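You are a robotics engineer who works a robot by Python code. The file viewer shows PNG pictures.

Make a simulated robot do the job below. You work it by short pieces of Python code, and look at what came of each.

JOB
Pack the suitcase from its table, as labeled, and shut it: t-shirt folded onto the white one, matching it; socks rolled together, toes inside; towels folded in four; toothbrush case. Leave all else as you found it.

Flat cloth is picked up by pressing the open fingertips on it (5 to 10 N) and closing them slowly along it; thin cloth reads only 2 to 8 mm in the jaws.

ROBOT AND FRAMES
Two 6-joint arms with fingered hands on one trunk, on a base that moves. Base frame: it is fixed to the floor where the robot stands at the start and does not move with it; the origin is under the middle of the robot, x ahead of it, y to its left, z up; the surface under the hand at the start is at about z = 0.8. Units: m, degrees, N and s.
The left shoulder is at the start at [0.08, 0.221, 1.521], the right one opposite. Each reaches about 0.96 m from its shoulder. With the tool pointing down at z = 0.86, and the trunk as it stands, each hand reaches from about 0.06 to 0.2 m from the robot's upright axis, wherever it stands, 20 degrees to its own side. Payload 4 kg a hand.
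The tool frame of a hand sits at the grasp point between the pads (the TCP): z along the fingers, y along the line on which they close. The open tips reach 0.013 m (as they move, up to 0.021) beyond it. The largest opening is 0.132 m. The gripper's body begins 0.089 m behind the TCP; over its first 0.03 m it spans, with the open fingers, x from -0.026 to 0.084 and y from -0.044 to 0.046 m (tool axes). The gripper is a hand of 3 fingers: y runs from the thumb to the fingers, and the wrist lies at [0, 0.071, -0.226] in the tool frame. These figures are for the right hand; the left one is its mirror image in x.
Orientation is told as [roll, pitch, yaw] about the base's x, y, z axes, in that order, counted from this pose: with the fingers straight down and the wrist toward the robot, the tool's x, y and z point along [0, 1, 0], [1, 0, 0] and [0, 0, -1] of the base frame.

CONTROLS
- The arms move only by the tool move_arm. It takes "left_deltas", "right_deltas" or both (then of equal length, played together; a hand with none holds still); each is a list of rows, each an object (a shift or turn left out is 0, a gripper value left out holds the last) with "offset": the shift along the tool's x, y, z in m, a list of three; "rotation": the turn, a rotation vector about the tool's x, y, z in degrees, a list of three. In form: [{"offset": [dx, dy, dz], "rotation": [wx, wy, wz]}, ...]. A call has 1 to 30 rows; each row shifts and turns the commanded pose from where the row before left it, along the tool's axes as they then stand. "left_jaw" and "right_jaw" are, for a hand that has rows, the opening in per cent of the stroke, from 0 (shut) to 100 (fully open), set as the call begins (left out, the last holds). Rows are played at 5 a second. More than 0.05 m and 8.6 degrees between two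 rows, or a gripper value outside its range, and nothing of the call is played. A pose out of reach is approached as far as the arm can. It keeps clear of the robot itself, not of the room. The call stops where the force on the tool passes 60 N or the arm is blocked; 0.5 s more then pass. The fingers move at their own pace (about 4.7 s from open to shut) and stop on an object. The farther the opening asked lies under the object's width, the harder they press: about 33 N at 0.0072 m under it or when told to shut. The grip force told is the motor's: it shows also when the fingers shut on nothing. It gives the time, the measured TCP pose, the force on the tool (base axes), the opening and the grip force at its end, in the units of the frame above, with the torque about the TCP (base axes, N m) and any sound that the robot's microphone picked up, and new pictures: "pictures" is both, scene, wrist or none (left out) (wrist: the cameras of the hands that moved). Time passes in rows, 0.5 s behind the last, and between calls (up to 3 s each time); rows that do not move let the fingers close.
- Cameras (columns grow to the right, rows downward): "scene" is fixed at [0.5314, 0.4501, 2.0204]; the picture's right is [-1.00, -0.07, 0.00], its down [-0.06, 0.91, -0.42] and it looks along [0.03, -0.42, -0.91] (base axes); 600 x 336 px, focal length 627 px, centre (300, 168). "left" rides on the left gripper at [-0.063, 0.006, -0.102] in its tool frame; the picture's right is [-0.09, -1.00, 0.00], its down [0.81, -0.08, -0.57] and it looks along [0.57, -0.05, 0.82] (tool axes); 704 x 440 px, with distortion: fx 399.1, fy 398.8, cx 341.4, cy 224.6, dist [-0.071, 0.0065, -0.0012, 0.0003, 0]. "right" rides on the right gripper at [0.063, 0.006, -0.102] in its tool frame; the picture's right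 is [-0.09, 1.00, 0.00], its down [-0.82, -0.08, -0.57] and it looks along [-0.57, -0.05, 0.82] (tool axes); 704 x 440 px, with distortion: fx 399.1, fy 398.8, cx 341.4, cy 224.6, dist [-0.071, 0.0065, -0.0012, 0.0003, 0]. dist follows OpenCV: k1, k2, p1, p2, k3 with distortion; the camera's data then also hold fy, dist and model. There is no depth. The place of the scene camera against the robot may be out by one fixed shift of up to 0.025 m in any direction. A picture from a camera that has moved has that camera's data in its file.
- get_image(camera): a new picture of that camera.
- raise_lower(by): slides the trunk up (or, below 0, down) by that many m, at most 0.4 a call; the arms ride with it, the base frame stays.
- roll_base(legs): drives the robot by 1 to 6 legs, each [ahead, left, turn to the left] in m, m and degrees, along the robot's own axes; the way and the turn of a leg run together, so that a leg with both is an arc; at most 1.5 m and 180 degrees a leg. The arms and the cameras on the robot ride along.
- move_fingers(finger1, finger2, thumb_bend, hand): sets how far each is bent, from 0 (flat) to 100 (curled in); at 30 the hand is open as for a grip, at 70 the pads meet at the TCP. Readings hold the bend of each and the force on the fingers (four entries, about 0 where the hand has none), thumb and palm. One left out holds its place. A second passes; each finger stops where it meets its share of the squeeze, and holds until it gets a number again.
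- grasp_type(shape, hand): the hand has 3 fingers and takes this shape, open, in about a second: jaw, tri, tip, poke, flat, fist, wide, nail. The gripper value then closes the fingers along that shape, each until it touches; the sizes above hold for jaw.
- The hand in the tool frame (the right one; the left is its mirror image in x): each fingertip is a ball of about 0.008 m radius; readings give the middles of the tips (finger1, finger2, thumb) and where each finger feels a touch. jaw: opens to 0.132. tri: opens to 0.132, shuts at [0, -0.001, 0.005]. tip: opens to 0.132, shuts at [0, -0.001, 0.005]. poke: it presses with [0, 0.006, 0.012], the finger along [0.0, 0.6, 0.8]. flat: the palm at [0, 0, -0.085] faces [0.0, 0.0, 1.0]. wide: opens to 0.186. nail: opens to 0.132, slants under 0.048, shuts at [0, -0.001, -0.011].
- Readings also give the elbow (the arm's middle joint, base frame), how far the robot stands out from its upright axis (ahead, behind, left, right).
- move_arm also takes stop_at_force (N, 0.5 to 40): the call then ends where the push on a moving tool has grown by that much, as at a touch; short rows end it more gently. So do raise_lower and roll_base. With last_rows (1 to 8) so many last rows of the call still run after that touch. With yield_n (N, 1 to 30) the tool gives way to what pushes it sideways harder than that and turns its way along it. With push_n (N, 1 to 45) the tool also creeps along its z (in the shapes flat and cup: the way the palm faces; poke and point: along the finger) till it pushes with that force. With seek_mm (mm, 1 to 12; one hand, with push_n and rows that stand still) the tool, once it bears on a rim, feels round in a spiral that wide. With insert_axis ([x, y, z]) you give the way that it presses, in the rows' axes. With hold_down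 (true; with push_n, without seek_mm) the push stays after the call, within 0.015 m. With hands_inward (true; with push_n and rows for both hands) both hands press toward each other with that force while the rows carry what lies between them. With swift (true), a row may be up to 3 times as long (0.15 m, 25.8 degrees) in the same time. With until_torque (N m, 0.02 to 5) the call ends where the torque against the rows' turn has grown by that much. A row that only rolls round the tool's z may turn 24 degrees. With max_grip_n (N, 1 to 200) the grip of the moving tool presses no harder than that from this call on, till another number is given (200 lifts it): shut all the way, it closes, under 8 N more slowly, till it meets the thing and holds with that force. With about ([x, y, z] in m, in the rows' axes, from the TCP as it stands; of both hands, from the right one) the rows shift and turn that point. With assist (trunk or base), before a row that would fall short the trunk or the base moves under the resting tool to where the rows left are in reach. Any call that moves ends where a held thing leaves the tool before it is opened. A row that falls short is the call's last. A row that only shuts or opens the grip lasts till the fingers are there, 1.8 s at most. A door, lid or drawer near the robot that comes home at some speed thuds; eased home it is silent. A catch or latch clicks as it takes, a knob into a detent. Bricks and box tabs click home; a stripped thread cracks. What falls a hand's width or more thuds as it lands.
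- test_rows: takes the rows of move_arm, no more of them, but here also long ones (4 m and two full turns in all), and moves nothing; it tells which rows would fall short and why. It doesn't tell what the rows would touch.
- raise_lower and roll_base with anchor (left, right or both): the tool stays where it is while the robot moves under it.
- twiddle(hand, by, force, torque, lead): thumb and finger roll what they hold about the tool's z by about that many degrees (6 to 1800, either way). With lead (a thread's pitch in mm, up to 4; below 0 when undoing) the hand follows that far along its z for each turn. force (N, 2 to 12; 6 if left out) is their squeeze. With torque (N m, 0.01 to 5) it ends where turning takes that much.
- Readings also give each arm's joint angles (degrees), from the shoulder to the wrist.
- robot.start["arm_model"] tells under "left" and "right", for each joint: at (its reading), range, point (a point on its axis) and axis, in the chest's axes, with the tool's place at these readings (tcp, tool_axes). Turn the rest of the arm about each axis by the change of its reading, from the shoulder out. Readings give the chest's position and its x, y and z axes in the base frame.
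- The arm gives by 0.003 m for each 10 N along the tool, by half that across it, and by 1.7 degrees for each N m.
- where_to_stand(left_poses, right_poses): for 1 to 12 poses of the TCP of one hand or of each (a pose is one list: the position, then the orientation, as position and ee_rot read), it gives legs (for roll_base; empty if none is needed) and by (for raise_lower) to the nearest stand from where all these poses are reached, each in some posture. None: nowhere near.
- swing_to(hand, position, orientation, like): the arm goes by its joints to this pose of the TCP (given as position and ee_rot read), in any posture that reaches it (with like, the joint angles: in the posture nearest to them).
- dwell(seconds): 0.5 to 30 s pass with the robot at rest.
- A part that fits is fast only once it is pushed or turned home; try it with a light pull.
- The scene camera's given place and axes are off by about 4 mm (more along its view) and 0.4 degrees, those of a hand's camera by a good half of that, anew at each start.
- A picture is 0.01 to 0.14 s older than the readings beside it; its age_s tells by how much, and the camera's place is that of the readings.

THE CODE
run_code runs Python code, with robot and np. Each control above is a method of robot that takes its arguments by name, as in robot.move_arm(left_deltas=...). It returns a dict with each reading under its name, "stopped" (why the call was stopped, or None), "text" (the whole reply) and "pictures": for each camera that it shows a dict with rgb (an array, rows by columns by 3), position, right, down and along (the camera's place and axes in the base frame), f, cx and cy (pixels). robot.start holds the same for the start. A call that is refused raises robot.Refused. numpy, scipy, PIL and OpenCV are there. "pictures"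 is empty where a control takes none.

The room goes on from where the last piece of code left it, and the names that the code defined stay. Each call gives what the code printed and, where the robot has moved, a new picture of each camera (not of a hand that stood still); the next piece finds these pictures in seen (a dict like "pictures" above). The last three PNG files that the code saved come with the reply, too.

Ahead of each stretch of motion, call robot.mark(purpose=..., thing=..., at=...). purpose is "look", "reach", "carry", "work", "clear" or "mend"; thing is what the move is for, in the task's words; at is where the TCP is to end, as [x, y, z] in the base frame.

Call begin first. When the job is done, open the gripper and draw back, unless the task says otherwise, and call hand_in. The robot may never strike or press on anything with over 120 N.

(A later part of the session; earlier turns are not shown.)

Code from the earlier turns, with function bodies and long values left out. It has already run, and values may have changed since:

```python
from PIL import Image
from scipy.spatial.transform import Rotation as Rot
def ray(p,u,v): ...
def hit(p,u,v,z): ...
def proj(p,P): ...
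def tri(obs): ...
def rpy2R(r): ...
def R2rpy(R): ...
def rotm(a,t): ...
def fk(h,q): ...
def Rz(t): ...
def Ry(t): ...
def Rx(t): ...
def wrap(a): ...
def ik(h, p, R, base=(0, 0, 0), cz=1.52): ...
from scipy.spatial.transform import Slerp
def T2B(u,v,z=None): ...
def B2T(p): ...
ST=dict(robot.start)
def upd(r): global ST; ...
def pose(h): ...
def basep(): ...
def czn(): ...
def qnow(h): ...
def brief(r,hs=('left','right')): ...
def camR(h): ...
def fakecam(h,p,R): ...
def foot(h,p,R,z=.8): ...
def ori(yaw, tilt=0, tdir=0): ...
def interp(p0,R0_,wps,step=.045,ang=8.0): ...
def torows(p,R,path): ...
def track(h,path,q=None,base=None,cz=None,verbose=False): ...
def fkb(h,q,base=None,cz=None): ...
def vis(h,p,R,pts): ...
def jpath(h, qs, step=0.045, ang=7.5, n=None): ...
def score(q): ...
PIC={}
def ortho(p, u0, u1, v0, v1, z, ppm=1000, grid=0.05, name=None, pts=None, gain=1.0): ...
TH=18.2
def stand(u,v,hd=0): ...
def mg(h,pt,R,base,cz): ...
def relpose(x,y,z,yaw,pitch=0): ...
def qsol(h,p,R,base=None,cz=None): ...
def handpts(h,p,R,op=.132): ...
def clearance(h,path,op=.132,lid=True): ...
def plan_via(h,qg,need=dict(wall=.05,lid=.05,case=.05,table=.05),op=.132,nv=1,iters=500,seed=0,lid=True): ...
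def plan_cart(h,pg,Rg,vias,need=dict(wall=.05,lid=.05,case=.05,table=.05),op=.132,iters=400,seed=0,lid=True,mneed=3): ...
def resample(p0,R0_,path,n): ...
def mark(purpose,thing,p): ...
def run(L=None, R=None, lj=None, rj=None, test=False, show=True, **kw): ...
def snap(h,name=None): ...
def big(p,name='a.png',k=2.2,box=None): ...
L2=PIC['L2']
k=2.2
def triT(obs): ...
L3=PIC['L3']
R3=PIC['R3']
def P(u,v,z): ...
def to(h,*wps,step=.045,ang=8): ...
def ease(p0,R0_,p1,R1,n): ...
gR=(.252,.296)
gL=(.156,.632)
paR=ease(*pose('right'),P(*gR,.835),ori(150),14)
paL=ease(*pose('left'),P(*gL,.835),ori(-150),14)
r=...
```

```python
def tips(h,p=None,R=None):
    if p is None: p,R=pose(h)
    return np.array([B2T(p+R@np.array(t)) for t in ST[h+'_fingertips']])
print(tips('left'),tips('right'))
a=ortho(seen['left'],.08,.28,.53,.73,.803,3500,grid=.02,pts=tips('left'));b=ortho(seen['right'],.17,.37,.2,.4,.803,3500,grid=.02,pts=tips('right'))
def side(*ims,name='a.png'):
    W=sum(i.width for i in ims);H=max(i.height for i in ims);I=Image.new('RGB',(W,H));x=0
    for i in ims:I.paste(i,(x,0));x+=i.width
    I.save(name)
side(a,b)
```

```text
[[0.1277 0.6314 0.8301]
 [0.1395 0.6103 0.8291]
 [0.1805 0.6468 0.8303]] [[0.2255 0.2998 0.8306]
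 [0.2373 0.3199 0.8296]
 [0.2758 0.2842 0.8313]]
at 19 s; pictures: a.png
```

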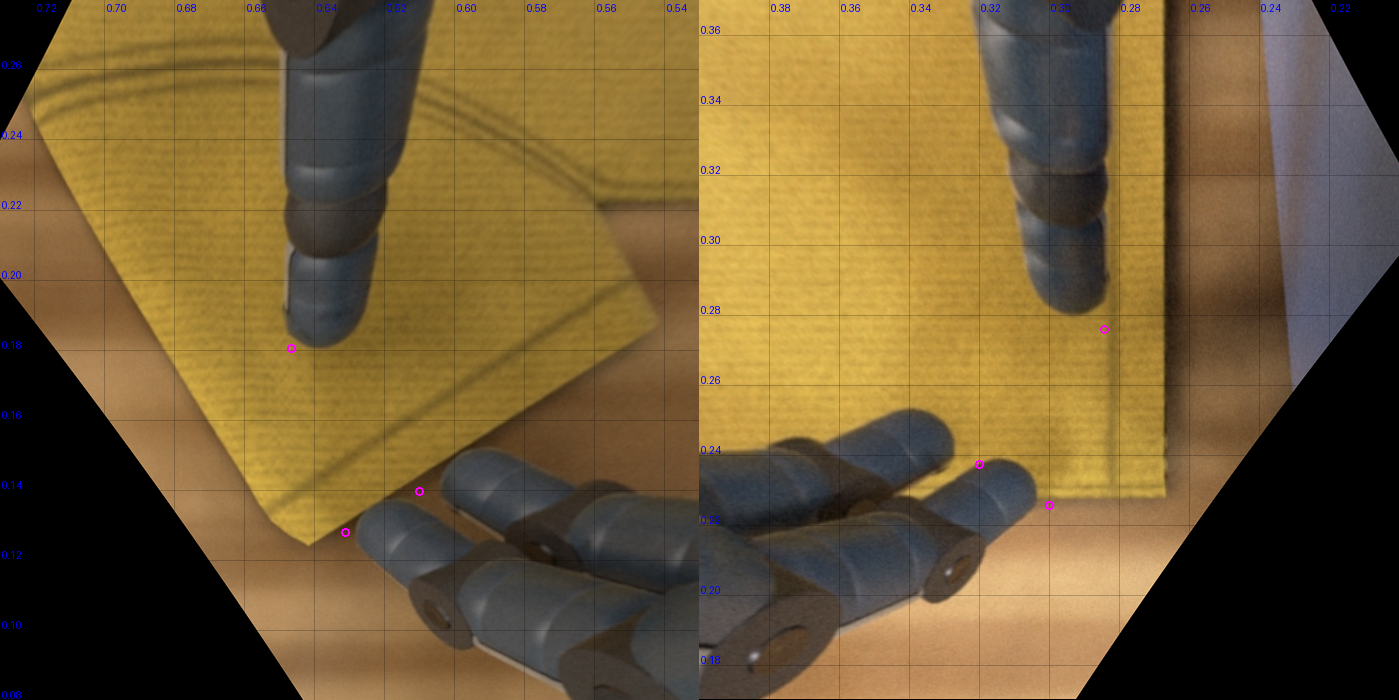

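```python
Z={'offset':[0,0,0]}
def press(hs,down=.012,f=7,n=5):
    k=max(1,int(np.ceil(down/.006)))
    a={h+'_deltas':[{'offset':[0,0,down/k]}]*k+[Z]*n for h in hs}
    r=upd(robot.move_arm(**a,push_n=f));brief(r,hs);return r
def shut(hs,f=7,n=8,**kw):
    a={h+'_deltas':[Z]*n for h in hs};a.update({h+'_jaw':0 for h in hs})
    if f: a['push_n']=f
    r=upd(robot.move_arm(**a,**kw));brief(r,hs)
    for h in hs: print('  ',r[h+'_fingertips'],r[h+'_finger forces'])
    return r
mark('work','t-shirt',P(*gR,.817))
r=press(['left','right']);print(r['left_fingertips'],r['left_finger forces'],r['right_finger forces'])
r=shut(['left','right']);print(r['text'][-600:])
```

```text
t 20.9 stopped None base [-0.165, 0.4376, 18.0] cz 1.5207
  left T [0.1565 0.6331 0.8151] rpy [0.2, 0.3, -132.0] F [0.3, -0.3, 6.2] open 0.0363 grip 0.1 q [-70.1, -38.8, 0.0, 106.6, -40.4, -79.2, -68.0]
  right T [0.2539 0.2977 0.815 ] rpy [-0.2, 0.2, 168.0] F [-0.6, -0.5, 6.8] open 0.0353 grip 0.1 q [-33.0, -30.6, 0.0, 103.3, -41.8, -59.4, -99.1]
[[-0.0124, 0.0258, 0.0045], [0.0118, 0.0261, 0.0055], [0.0005, -0.0276, 0.0043]] [0.0, 0.0, 0.0, 0.1, 0.0, 0.1] [0.1, 0.0, 0.0, 0.0, 0.0, 0.0]
t 25.4 stopped None base [-0.165, 0.4376, 18.0] cz 1.5206
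  left T [0.1565 0.6335 0.8143] rpy [0.2, 0.1, -132.0] F [0.2, 0.6, 6.0] open 0.0 grip 32.6 q [-69.6, -38.8, 0.0, 106.5, -40.4, -78.9, -68.3]
  right T [0.2535 0.2985 0.8146] rpy [-0.2, 0.1, 168.0] F [-1.4, 0.6, 8.4] open 0.0 grip 33.1 q [-33.1, -30.6, 0.0, 103.2, -41.8, -59.5, -98.9]
   [[-0.012, 0.0019, 0.0049], [0.0119, 0.0039, 0.0049], [0.0002, -0.0087, 0.0029]] [0.0, 0.1, 0.0, 0.1, 0.1, 0.0]
   [[0.012, 0.0026, 0.005], [-0.0121, 0.0017, 0.0034], [0.0001, -0.0091, 0.0028]] [0.0, 0.0, 0.0, 0.1, 0.0, 0.0]
1, 0.0, 0.0]
right_fingertips: [[0.012, 0.0026, 0.005], [-0.0121, 0.0017, 0.0034], [0.0001, -0.0091, 0.0028]]
right_joint angles: [-33.1, -30.6, 0.0, 103.2, -41.8, -59.5, -98.9]
right_elbow: [-0.119, 0.131, 1.179]
left joints allow a turn about the tool's z of: [40.0, -280.0]
right joints allow a turn about the tool's z of: [110.0, -30.0]
trunk travel left (down, up): [-0.773, 0.067]
robot x, y, heading: [-0.165, 0.4376, 18.0]
stands out: [0.33, 0.29, 0.49, 0.38]
chest position: [-0.1653, 0.4396, 1.5206]
chest axes: [[0.9504, 0.3111, 0.0004], [-0.3111, 0.9504, -0.0004], [-0.0005, 0.0003, 1.0]]
at 25 s; pictures: scene, right, left
```

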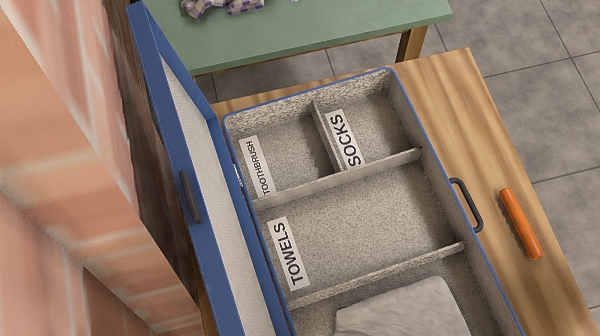

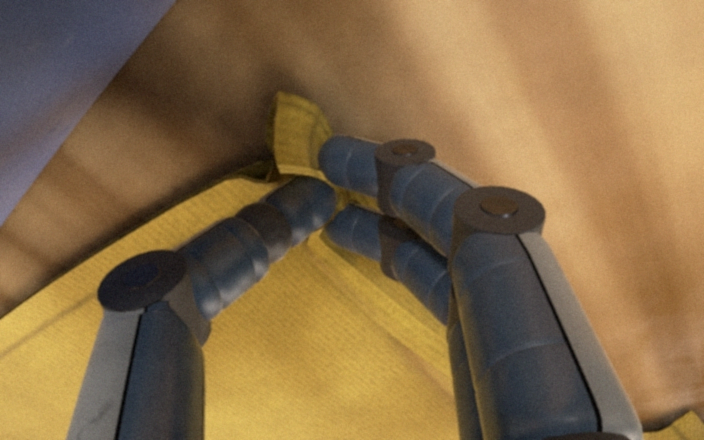

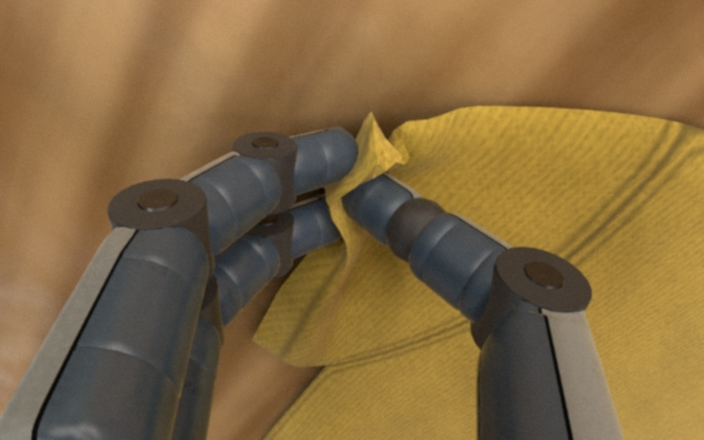

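```python
def arc(h,end,height,R1,n=14,zs=None):
    p0,R0_=pose(h);a=B2T(p0);b=np.array(end,float);rv=Rot.from_matrix(R0_.T@R1).as_rotvec();out=[]
    for i in range(1,n+1):
        t=i/n;s=(1-np.cos(np.pi*t))/2;s=.75*s+.25*t;q=a+(b-a)*s;q[2]+=height*np.sin(np.pi*t)
        out.append((T2B(*q),R0_@Rot.from_rotvec(rv*s).as_matrix()))
    return out
paR=arc('right',(.358,.296,.826),.038,ori(150,25,180),14);paL=arc('left',(.447,.640,.828),.10,ori(-150,25,180),14)
print(track('right',paR),clearance('right',paR,0),track('left',paL))
if run(paL,paR,test=True):
    mark('work','t-shirt',paR[-1][0]);r=run(paL,paR)
```

```text
{'margin': np.float64(35.8), 'jump': np.float64(4.6), 'umax': np.float64(0.458), 'q': array([ -14.,   -3.,   85.,  -21.,  -77., -136.])} {'wall': 0.315, 'lid': 0.154, 'case': 0.017, 'table': 0.009} {'margin': np.float64(25.8), 'jump': np.float64(11.1), 'umax': np.float64(0.547), 'q': array([ -11.,   11.,   69.,  -21.,  -73., -138.])}
every row is in reach
t 28.8 stopped None base [-0.165, 0.4376, 18.0] cz 1.5206
  left T [0.4475 0.6406 0.8249] rpy [-13.5, -21.4, -129.2] F [1.1, -1.3, 0.6] open 0.0 grip 32.2 q [-11.3, 10.4, 0.0, 68.6, -21.8, -73.3, -137.7]
  right T [0.3582 0.2953 0.8236] rpy [13.3, -21.5, 165.7] F [0.0, 0.8, 0.9] open 0.0 grip 32.9 q [-14.0, -3.6, 0.0, 84.9, -21.6, -76.3, -136.2]
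at 29 s; pictures: scene, right, left
```

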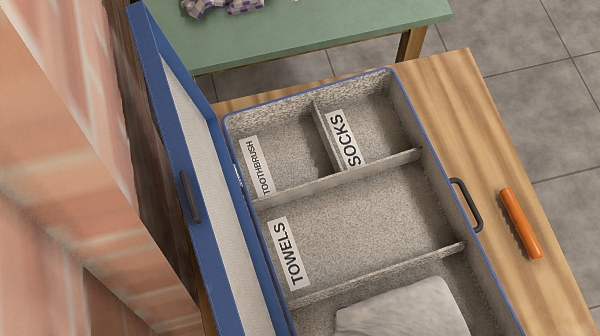

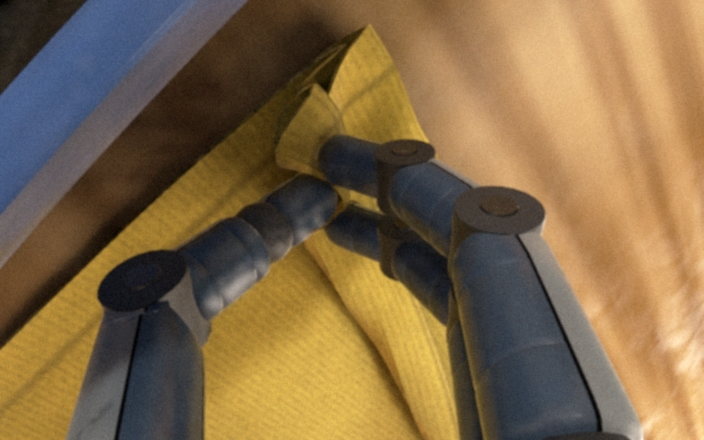

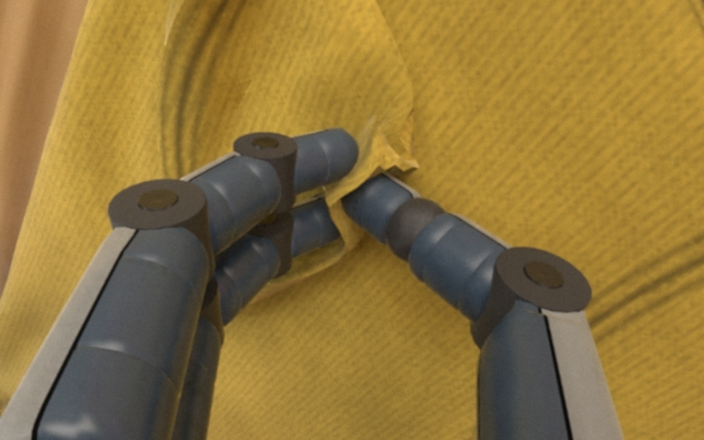

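```python
a=ortho(seen['left'],.2,.6,.4,.8,.81,1900,grid=.02);b=ortho(seen['right'],.2,.5,.2,.6,.81,1900,grid=.02);side(a,b)
```

```text
at 29 s; pictures: a.png
```

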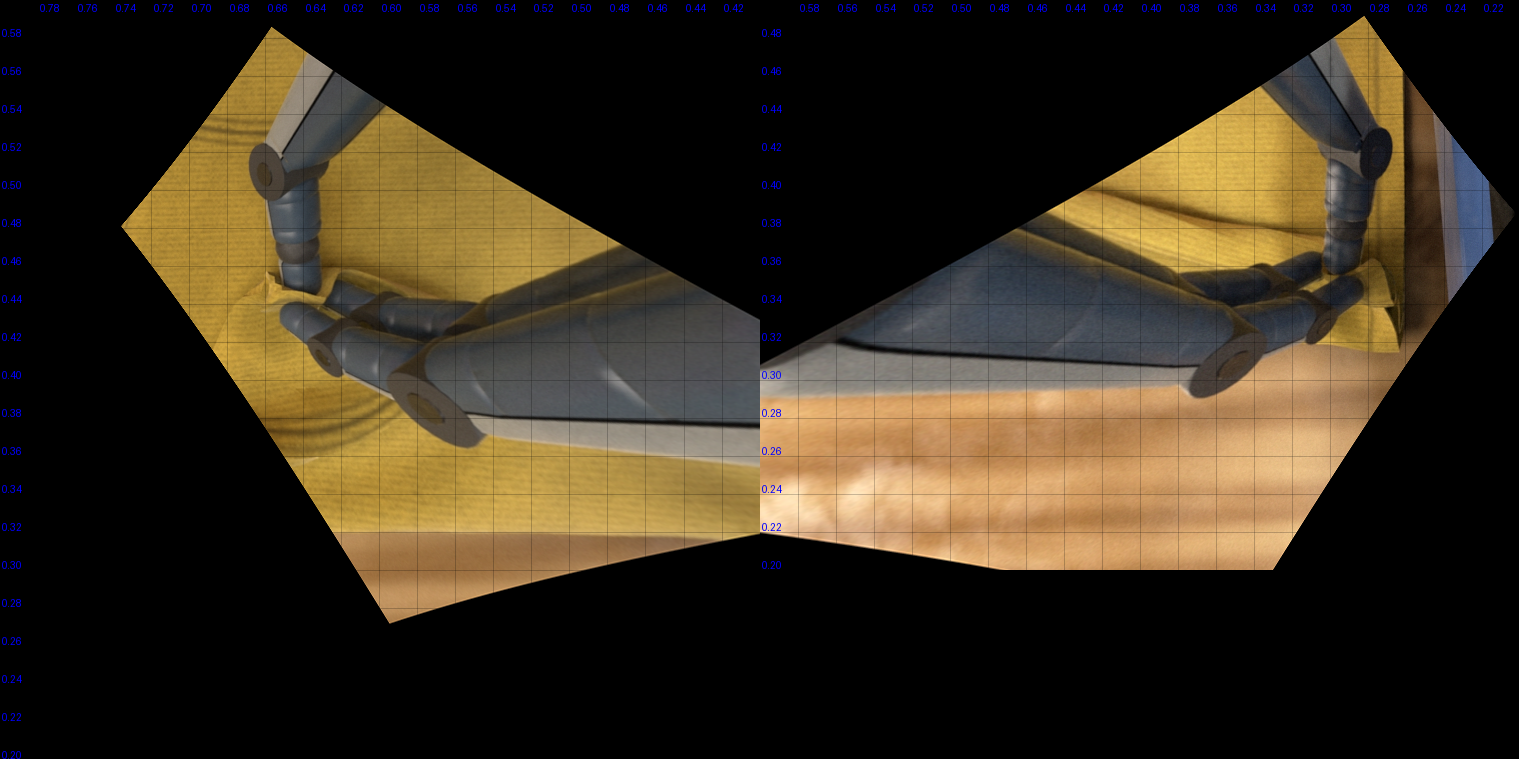

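```python
pl=snap('left','L5');pr=snap('right','R5')
for uv in[(704,258),(650,285),(597,318)]: print('far seam',B2T(hit(pl,*uv,.804)))
for uv in[(690,10),(704,25)]: print('?',B2T(hit(pl,*uv,.804)))
big(pl,'a.png');big(pr,'b.png')
```

```text
far seam [0.5369 0.695  0.804 ]
far seam [0.5342 0.6793 0.804 ]
far seam [0.5333 0.6608 0.804 ]
? [0.4819 0.7349 0.804 ]
? [0.4871 0.7346 0.804 ]
at 29 s; pictures: a.png, b.png
```

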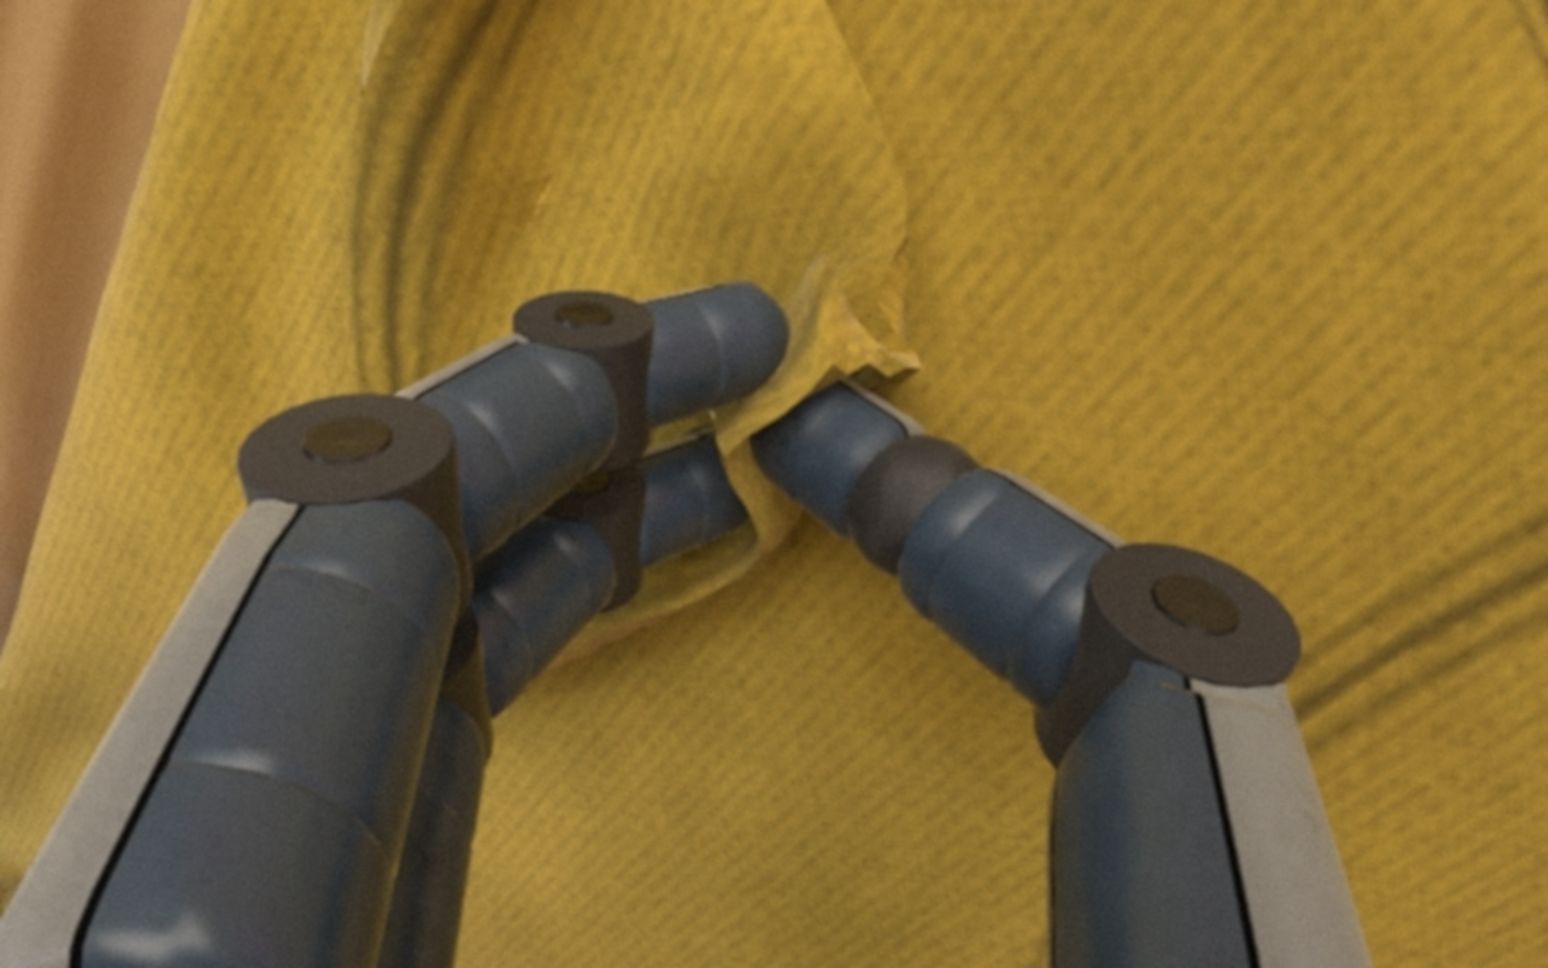

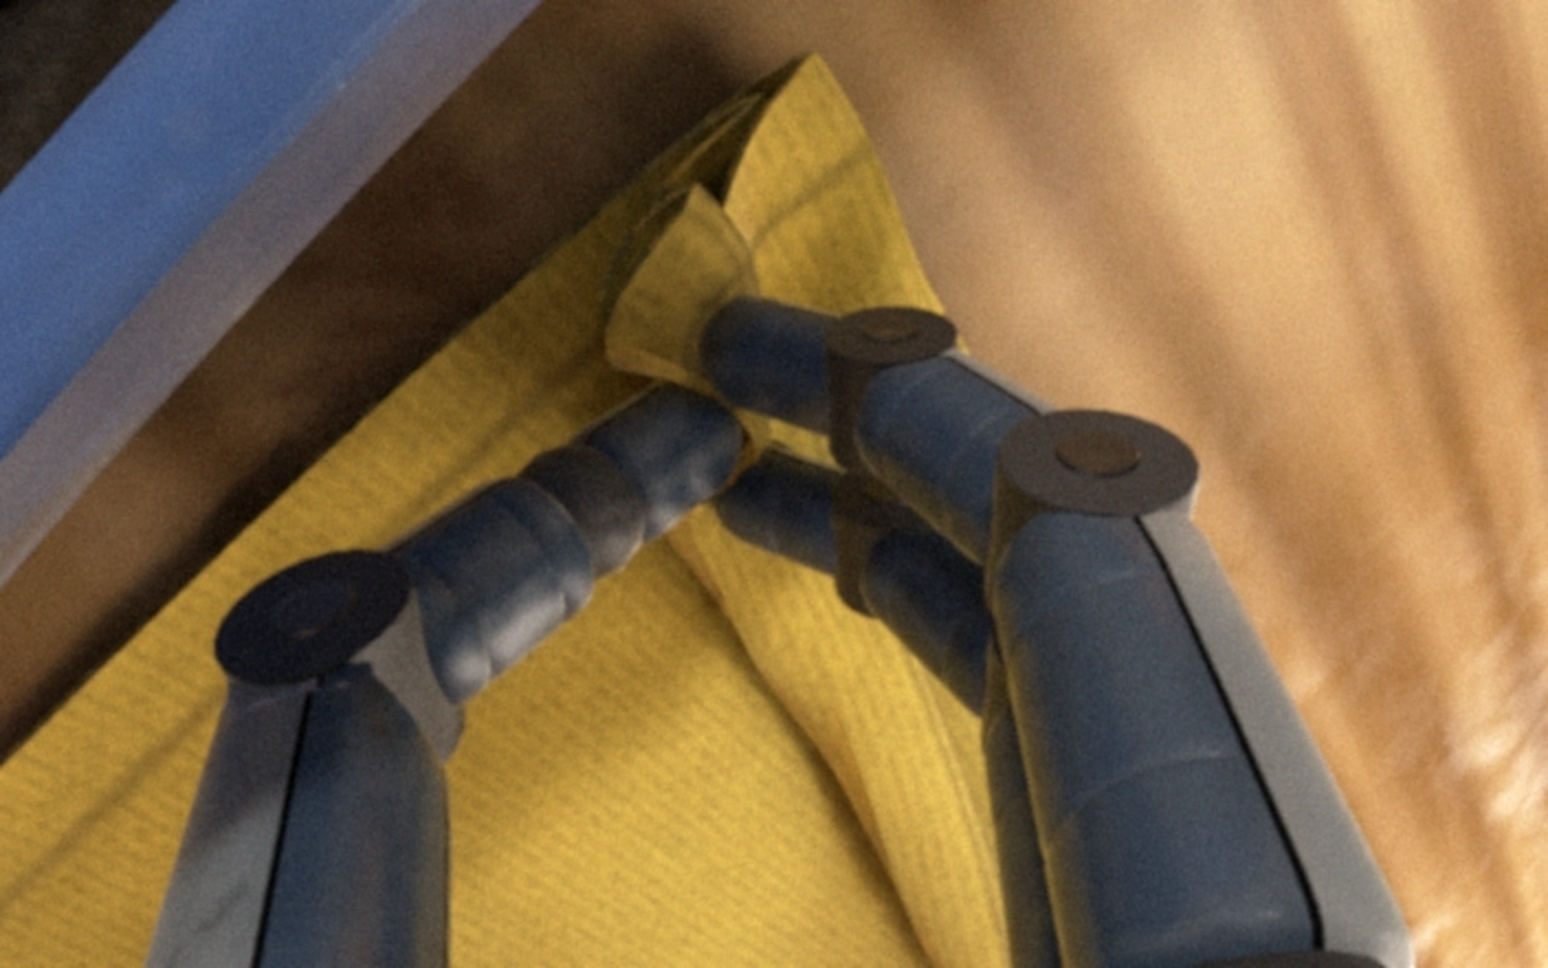

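```python
from scipy.interpolate import CubicSpline,PchipInterpolator
def curve(h,pts,Rs=None,n=None,step=.03):
    # smooth way through table-frame points
    p0,R0_=pose(h);A=np.array([B2T(p0)]+[np.array(x,float) for x in pts]);d=np.r_[0,np.cumsum(np.maximum(np.linalg.norm(np.diff(A,axis=0),axis=1),1e-4))]
    Rl=[R0_]
    for i in range(len(pts)): Rl.append(Rs[i] if Rs and Rs[i] is not None else Rl[-1])
    an=np.r_[0,np.cumsum([np.degrees(Rot.from_matrix(a.T@b).magnitude()) for a,b in zip(Rl[:-1],Rl[1:])])]
    t=np.r_[0,np.cumsum(np.maximum(np.diff(d)/step,np.diff(an)/7.))];n=n or int(np.ceil(t[-1]))
    f=PchipInterpolator(t,A);sl=Slerp(t,Rot.from_matrix(Rl))
    return [(T2B(*f(s)),sl(min(s,t[-1])).as_matrix()) for s in np.linspace(0,t[-1],n+1)[1:]]
paR=curve('right',[(.325,.296,.848),(.295,.296,.85),(.318,.296,.842),(.332,.296,.826)],n=12)
paL=curve('left',[(.39,.638,.89),(.32,.636,.915),(.375,.638,.875),(.408,.64,.829)],n=12)
mark('mend','t-shirt',paR[-1][0]);r=run(paL,paR)
pl=snap('left','L6');pr=snap('right','R6')
a=ortho(pl,.2,.6,.4,.8,.807,1900,grid=.02);b=ortho(pr,.2,.5,.2,.6,.807,1900,grid=.02);side(a,b)
```

```text
t 32.2 stopped None base [-0.1651, 0.4376, 18.0] cz 1.5205
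  left T [0.4078 0.6392 0.8287] rpy [-13.2, -21.8, -129.3] F [1.6, 0.0, 1.4] open 0.0 grip 32.6 q [-12.3, 3.8, 0.0, 77.4, -21.1, -75.9, -137.7]
  right T [0.3316 0.2959 0.8252] rpy [13.3, -21.5, 165.7] F [-0.1, 0.2, 0.1] open 0.0 grip 32.9 q [-15.3, -7.5, 0.0, 89.1, -21.6, -77.0, -135.1]
at 32 s; pictures: scene, right, left, a.png
```

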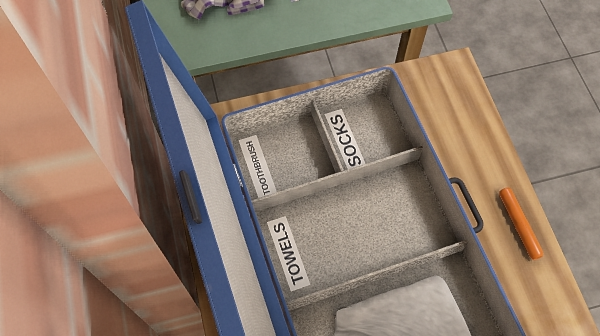

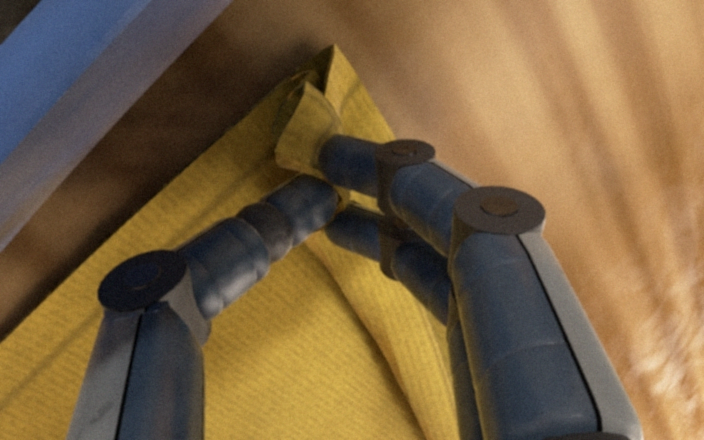

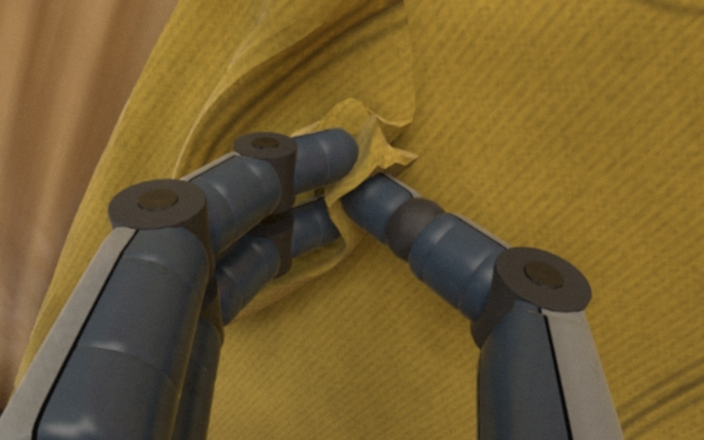

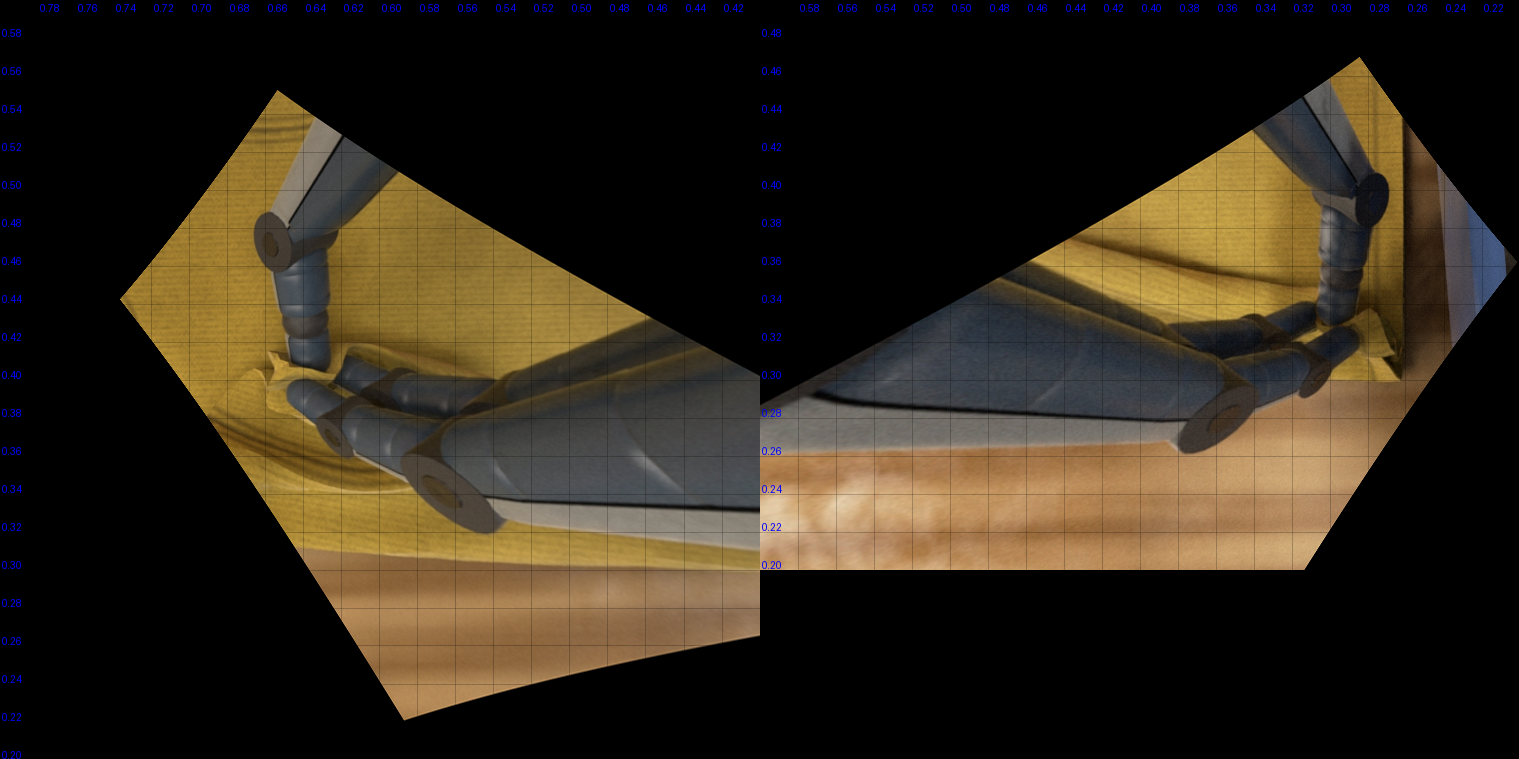

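```python
def drift(h,d,n,R=None):
    p0,R0_=pose(h);d=Rz(TH)@np.array(d,float);return [(p0+d*i/n,R0_) for i in range(1,n+1)]
paR=drift('right',(.016,0,.008),5);paL=drift('left',(.018,0,.008),5)
paR+=ease(*paR[-1],P(.44,.30,1.0),ori(150),9);paL+=ease(*paL[-1],P(.48,.66,1.02),ori(-150),9)
print(track('right',paR),clearance('right',paR,.05),track('left',paL))
mark('clear','t-shirt',paR[-1][0]);r=run(paL,paR,lj=40,rj=40)
pl=snap('left','L7');pr=snap('right','R7')
a=ortho(pl,.2,.75,.2,.85,.807,1300,grid=.05);b=ortho(pr,.2,.75,.2,.85,.807,1300,grid=.05);side(a,b)
```

```text
{'margin': np.float64(30.9), 'jump': np.float64(5.1), 'umax': np.float64(0.52), 'q': array([ -16.,   -6.,  116.,  -28.,  -81., -137.])} {'wall': 0.275, 'lid': 0.134, 'case': 0.017, 'table': 0.001} {'margin': np.float64(28.6), 'jump': np.float64(6.9), 'umax': np.float64(0.56), 'q': array([ -10.,   -0.,  114.,  -25.,  -81., -143.])}
t 36.6 stopped None base [-0.165, 0.4376, 18.0] cz 1.5205
  left T [0.4789 0.661  1.0201] rpy [-0.1, 0.1, -131.8] F [0.2, 1.0, -0.6] open 0.0533 grip 0.1 q [-10.2, -1.0, 0.0, 114.5, -25.0, -81.6, -143.2]
  right T [0.4397 0.3009 1.0003] rpy [0.2, 0.1, 168.1] F [0.0, 0.3, 0.3] open 0.0533 grip 0.0 q [-15.9, -6.6, 0.0, 116.9, -28.0, -81.1, -137.1]
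at 37 s; pictures: scene, right, left, a.png
```

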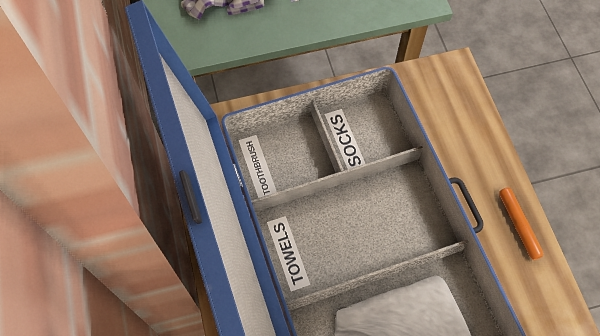

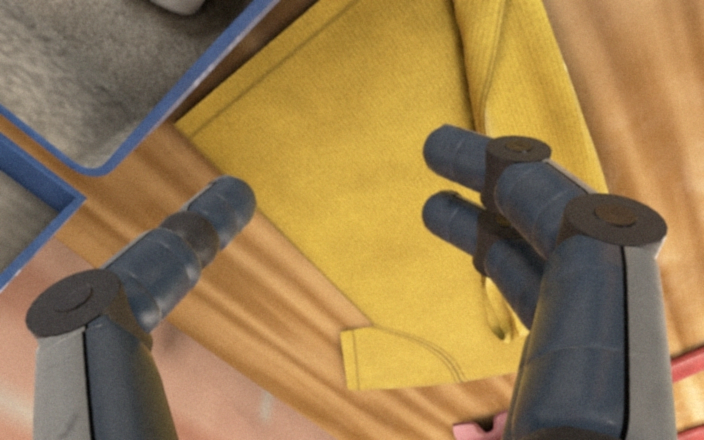

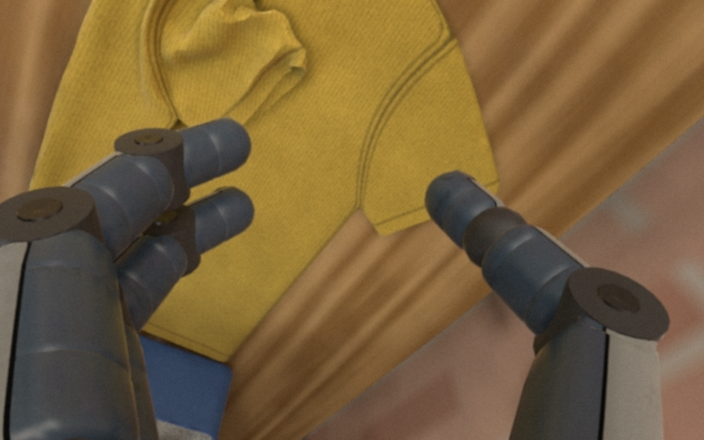

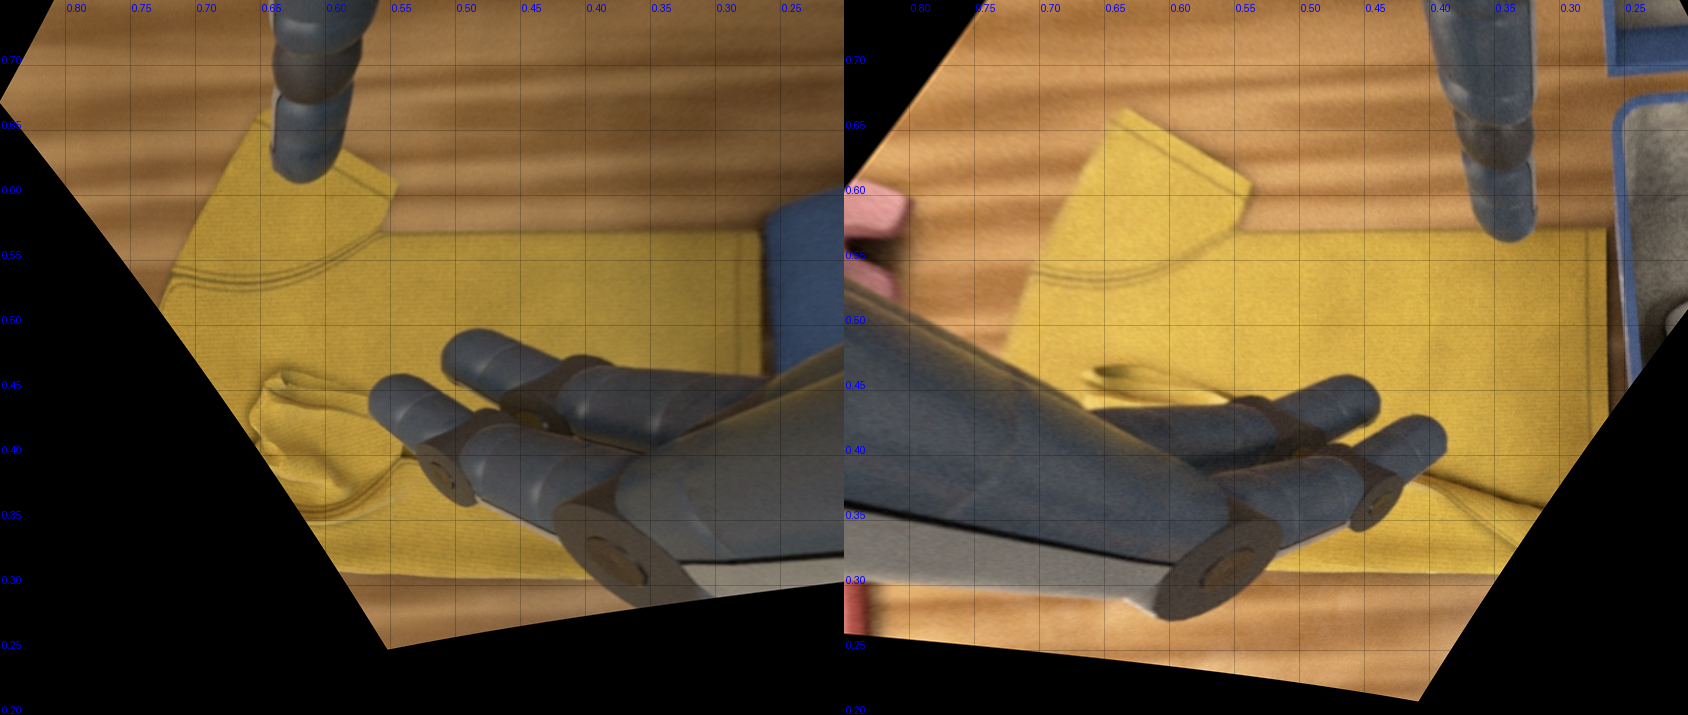

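```python
def ydir(yaw): return np.array([np.cos(np.radians(yaw)),np.sin(np.radians(yaw))])
half=.0135+.008
gR=np.array([.577,.290])+half*ydir(165);gL=np.array([.664,.641])+half*ydir(-165);print(gR,gL)
for cz in(1.52,1.48,1.45): print(cz,mg('left',(*gL,.815),ori(-165),basep(),cz),mg('right',(*gR,.815),ori(165),basep(),cz))
print(clearance('right',[(P(*gR,.815),ori(165))],.05))
```

```text
[0.5562 0.2956] [0.6432 0.6354]
1.52 22.231840383798467 28.952816732555846
1.48 27.22188477865788 24.87702353979674
1.45 23.88756704915025 22.537432489521677
{'wall': 0.155, 'lid': 0.005, 'case': 0.01, 'table': 0.001}
at 37 s; pictures: none, as the robot has not moved
```

```python
gR=np.array([.5562,.299])
paR=curve('right',[(.535,.305,.93),(*gR,.86),(*gR,.835)],[ori(160),ori(165),None],n=9);paL=curve('left',[(.6,.64,.92),(*gL,.86),(*gL,.835)],[ori(-160),ori(-165),None],n=9)
mark('reach','t-shirt',paR[-1][0]);r=run(paL,paR,lj=20.5,rj=20.5)
def landing(hs,z=.804,w=.09,name='a.png'):
    ims=[]
    for h in hs:
        p=snap(h);t=B2T(pose(h)[0]);ims.append(ortho(p,t[0]-w,t[0]+w,t[1]-w,t[1]+w,z,int(330/w),grid=.02,pts=tips(h)));print(h,tips(h).round(3).tolist())
    side(*ims,name=name)
landing(['left','right'])
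```

```text
t 39.1 stopped None base [-0.1651, 0.4376, 18.0] cz 1.5205
  left T [0.6437 0.6361 0.8353] rpy [0.0, 0.1, -146.6] F [-0.8, 1.2, 0.9] open 0.0267 grip 0.0 q [-7.9, 26.6, 0.0, 45.8, -24.9, -37.1, -141.6]
  right T [0.5553 0.2992 0.8346] rpy [-0.1, -0.2, -176.6] F [0.1, 0.1, 0.6] open 0.0251 grip 0.0 q [-9.3, 9.5, 0.0, 70.8, -21.6, -45.0, -145.3]
left [[0.62, 0.642, 0.831], [0.626, 0.619, 0.829], [0.666, 0.642, 0.831]]
right [[0.532, 0.293, 0.83], [0.538, 0.316, 0.829], [0.577, 0.294, 0.83]]
at 39 s; pictures: scene, right, left, a.png
```

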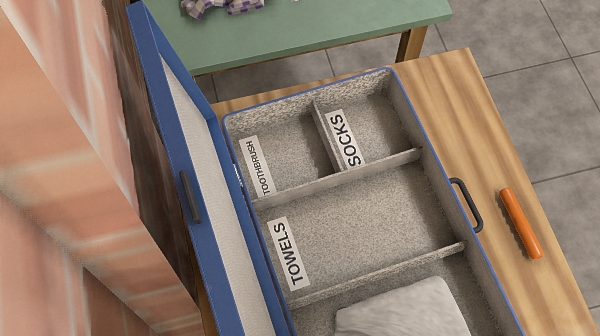

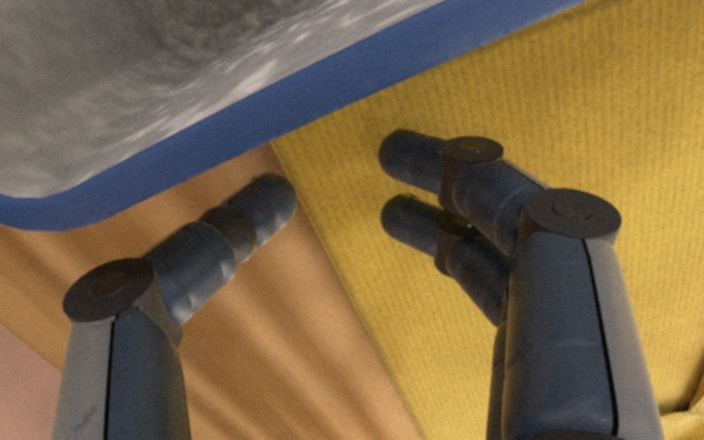

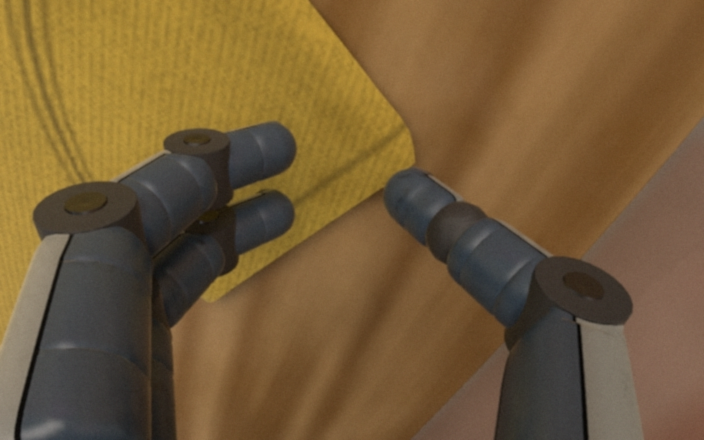

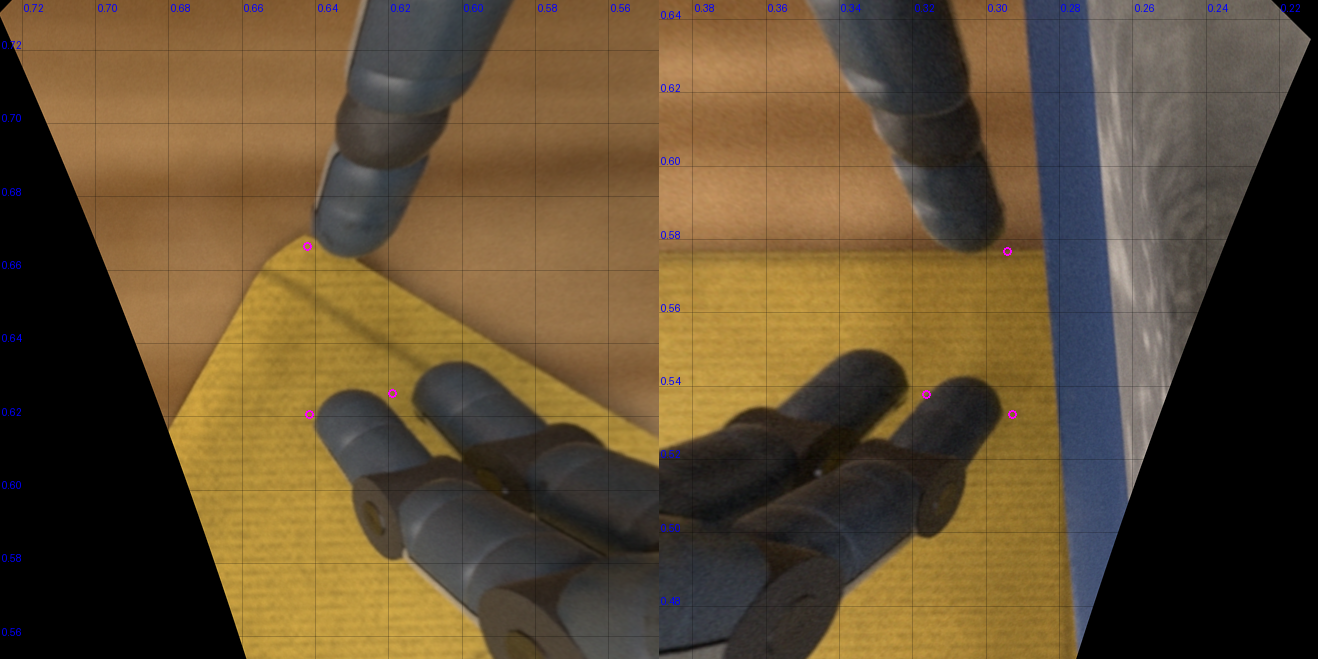

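```python
def press(hs,down=.012,f=7,n=4,shift={}):
    k=max(1,int(np.ceil(down/.006)));a={}
    for h in hs:
        o=pose(h)[1].T@(Rz(TH)@np.array([*shift.get(h,(0,0)),0.]))
        a[h+'_deltas']=[{'offset':[float(o[0]),float(o[1]),down/k]}]+[{'offset':[0,0,down/k]}]*(k-1)+[Z]*n
    r=upd(robot.move_arm(**a,push_n=f));brief(r,hs);return r
def scoop(keep,f=7,extra=3,**kw):
    # keep: hand -> 'fingers' | 'thumb' | None : the side that is to stand still while the grip shuts
    a={};n=max(int(np.ceil(ST[h+'_opening']/2/.0028)) for h in keep)
    for h,s in keep.items():
        d=ST[h+'_opening']/2*{'fingers':1,'thumb':-1,None:0}[s];m=int(np.ceil(ST[h+'_opening']/2/.0028))
        a[h+'_deltas']=[{'offset':[0,d/m,0]}]*m+[Z]*(n-m+extra);a[h+'_jaw']=0
    if f:a['push_n']=f
    r=upd(robot.move_arm(**a,**kw));brief(r,list(keep))
    for h in keep: print('  ',r[h+'_fingertips'])
    return r
mark('work','t-shirt',P(.547,.302,.815))
r=press(['left','right'],shift={'left':(.004,.001),'right':(.005,0)})
r=scoop({'left':'fingers','right':'fingers'})
```

```text
t 41.0 stopped None base [-0.1651, 0.4376, 18.0] cz 1.5206
  left T [0.6485 0.6366 0.8153] rpy [0.0, -0.1, -146.6] F [-3.0, 0.7, 9.3] open 0.0279 grip 0.1 q [-7.7, 31.9, 0.0, 32.8, -29.6, -30.5, -135.9]
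  right T [0.5612 0.2998 0.8154] rpy [-0.1, -0.3, -176.6] F [-0.1, -1.1, 6.9] open 0.0264 grip 0.1 q [-9.2, 12.0, 0.0, 64.0, -23.2, -41.0, -143.2]
t 43.4 stopped None base [-0.1651, 0.4376, 18.0] cz 1.5205
  left T [0.6357 0.6329 0.8148] rpy [0.2, 0.2, -146.6] F [-1.1, 1.0, 7.4] open 0.0 grip 33.3 q [-8.3, 27.6, 0.0, 40.2, -28.0, -33.1, -137.5]
  right T [0.5484 0.3032 0.8146] rpy [-0.1, -0.2, -176.6] F [-0.2, 1.0, 5.1] open 0.0 grip 32.8 q [-10.0, 9.8, 0.0, 66.8, -23.6, -41.8, -142.5]
   [[-0.0117, -0.0024, 0.0022], [0.012, 0.0077, 0.0046], [0.0007, -0.0049, 0.0045]]
   [[0.0122, 0.0041, 0.0039], [-0.0122, 0.0022, 0.0041], [0.0003, 0.0001, 0.0024]]
at 44 s; pictures: scene, right, left
```

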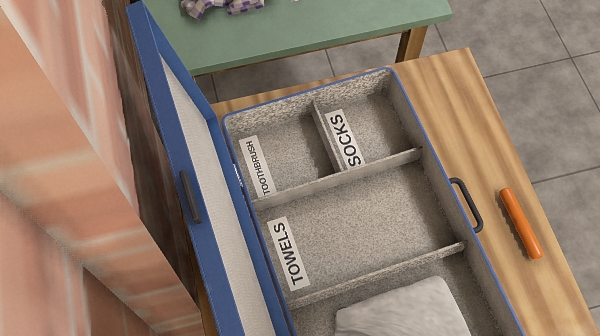

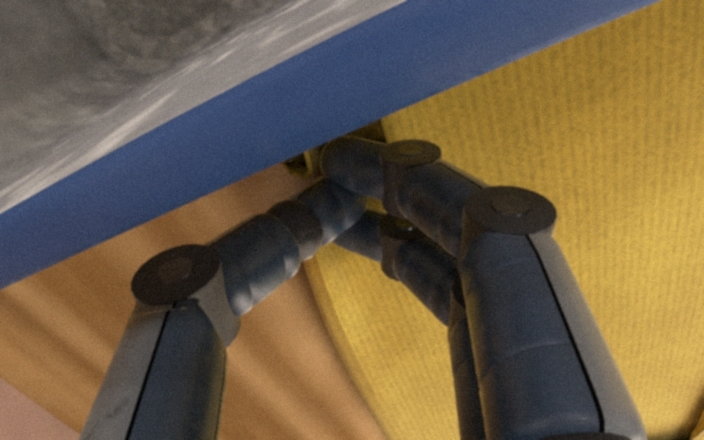

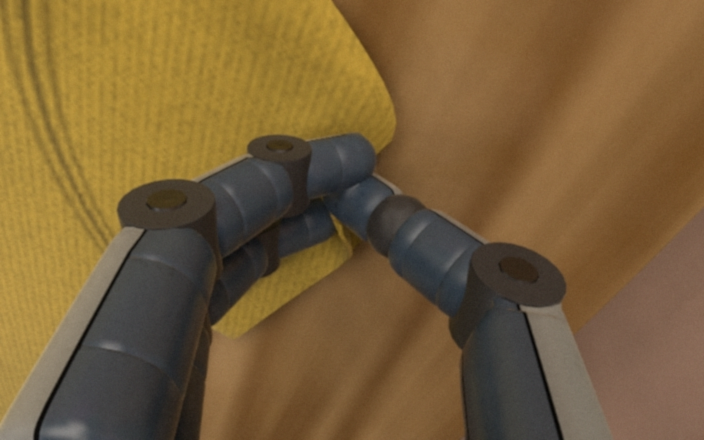

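```python
big(snap('left'),'a.png',3,(200,60,500,320));big(snap('right'),'b.png',3,(200,60,500,320))
paR=curve('right',[(.543,.303,.835),(.53,.303,.847)],n=4);paL=curve('left',[(.631,.633,.84),(.615,.633,.862)],n=4)
mark('work','t-shirt',paR[-1][0]);r=run(paL,paR)
```

```text
t 45.3 stopped None base [-0.1651, 0.4376, 18.0] cz 1.5205
  left T [0.6138 0.6325 0.8593] rpy [0.0, 0.1, -146.6] F [0.0, 0.4, -0.1] open 0.0 grip 33.2 q [-8.8, 18.6, 0.0, 62.4, -21.7, -45.4, -145.5]
  right T [0.5302 0.3031 0.8454] rpy [-0.1, -0.2, -176.6] F [0.3, 0.1, 0.3] open 0.0 grip 24.9 q [-10.4, 5.1, 0.0, 78.2, -21.4, -48.1, -145.4]
at 45 s; pictures: scene, right, left, a.png, b.png
```

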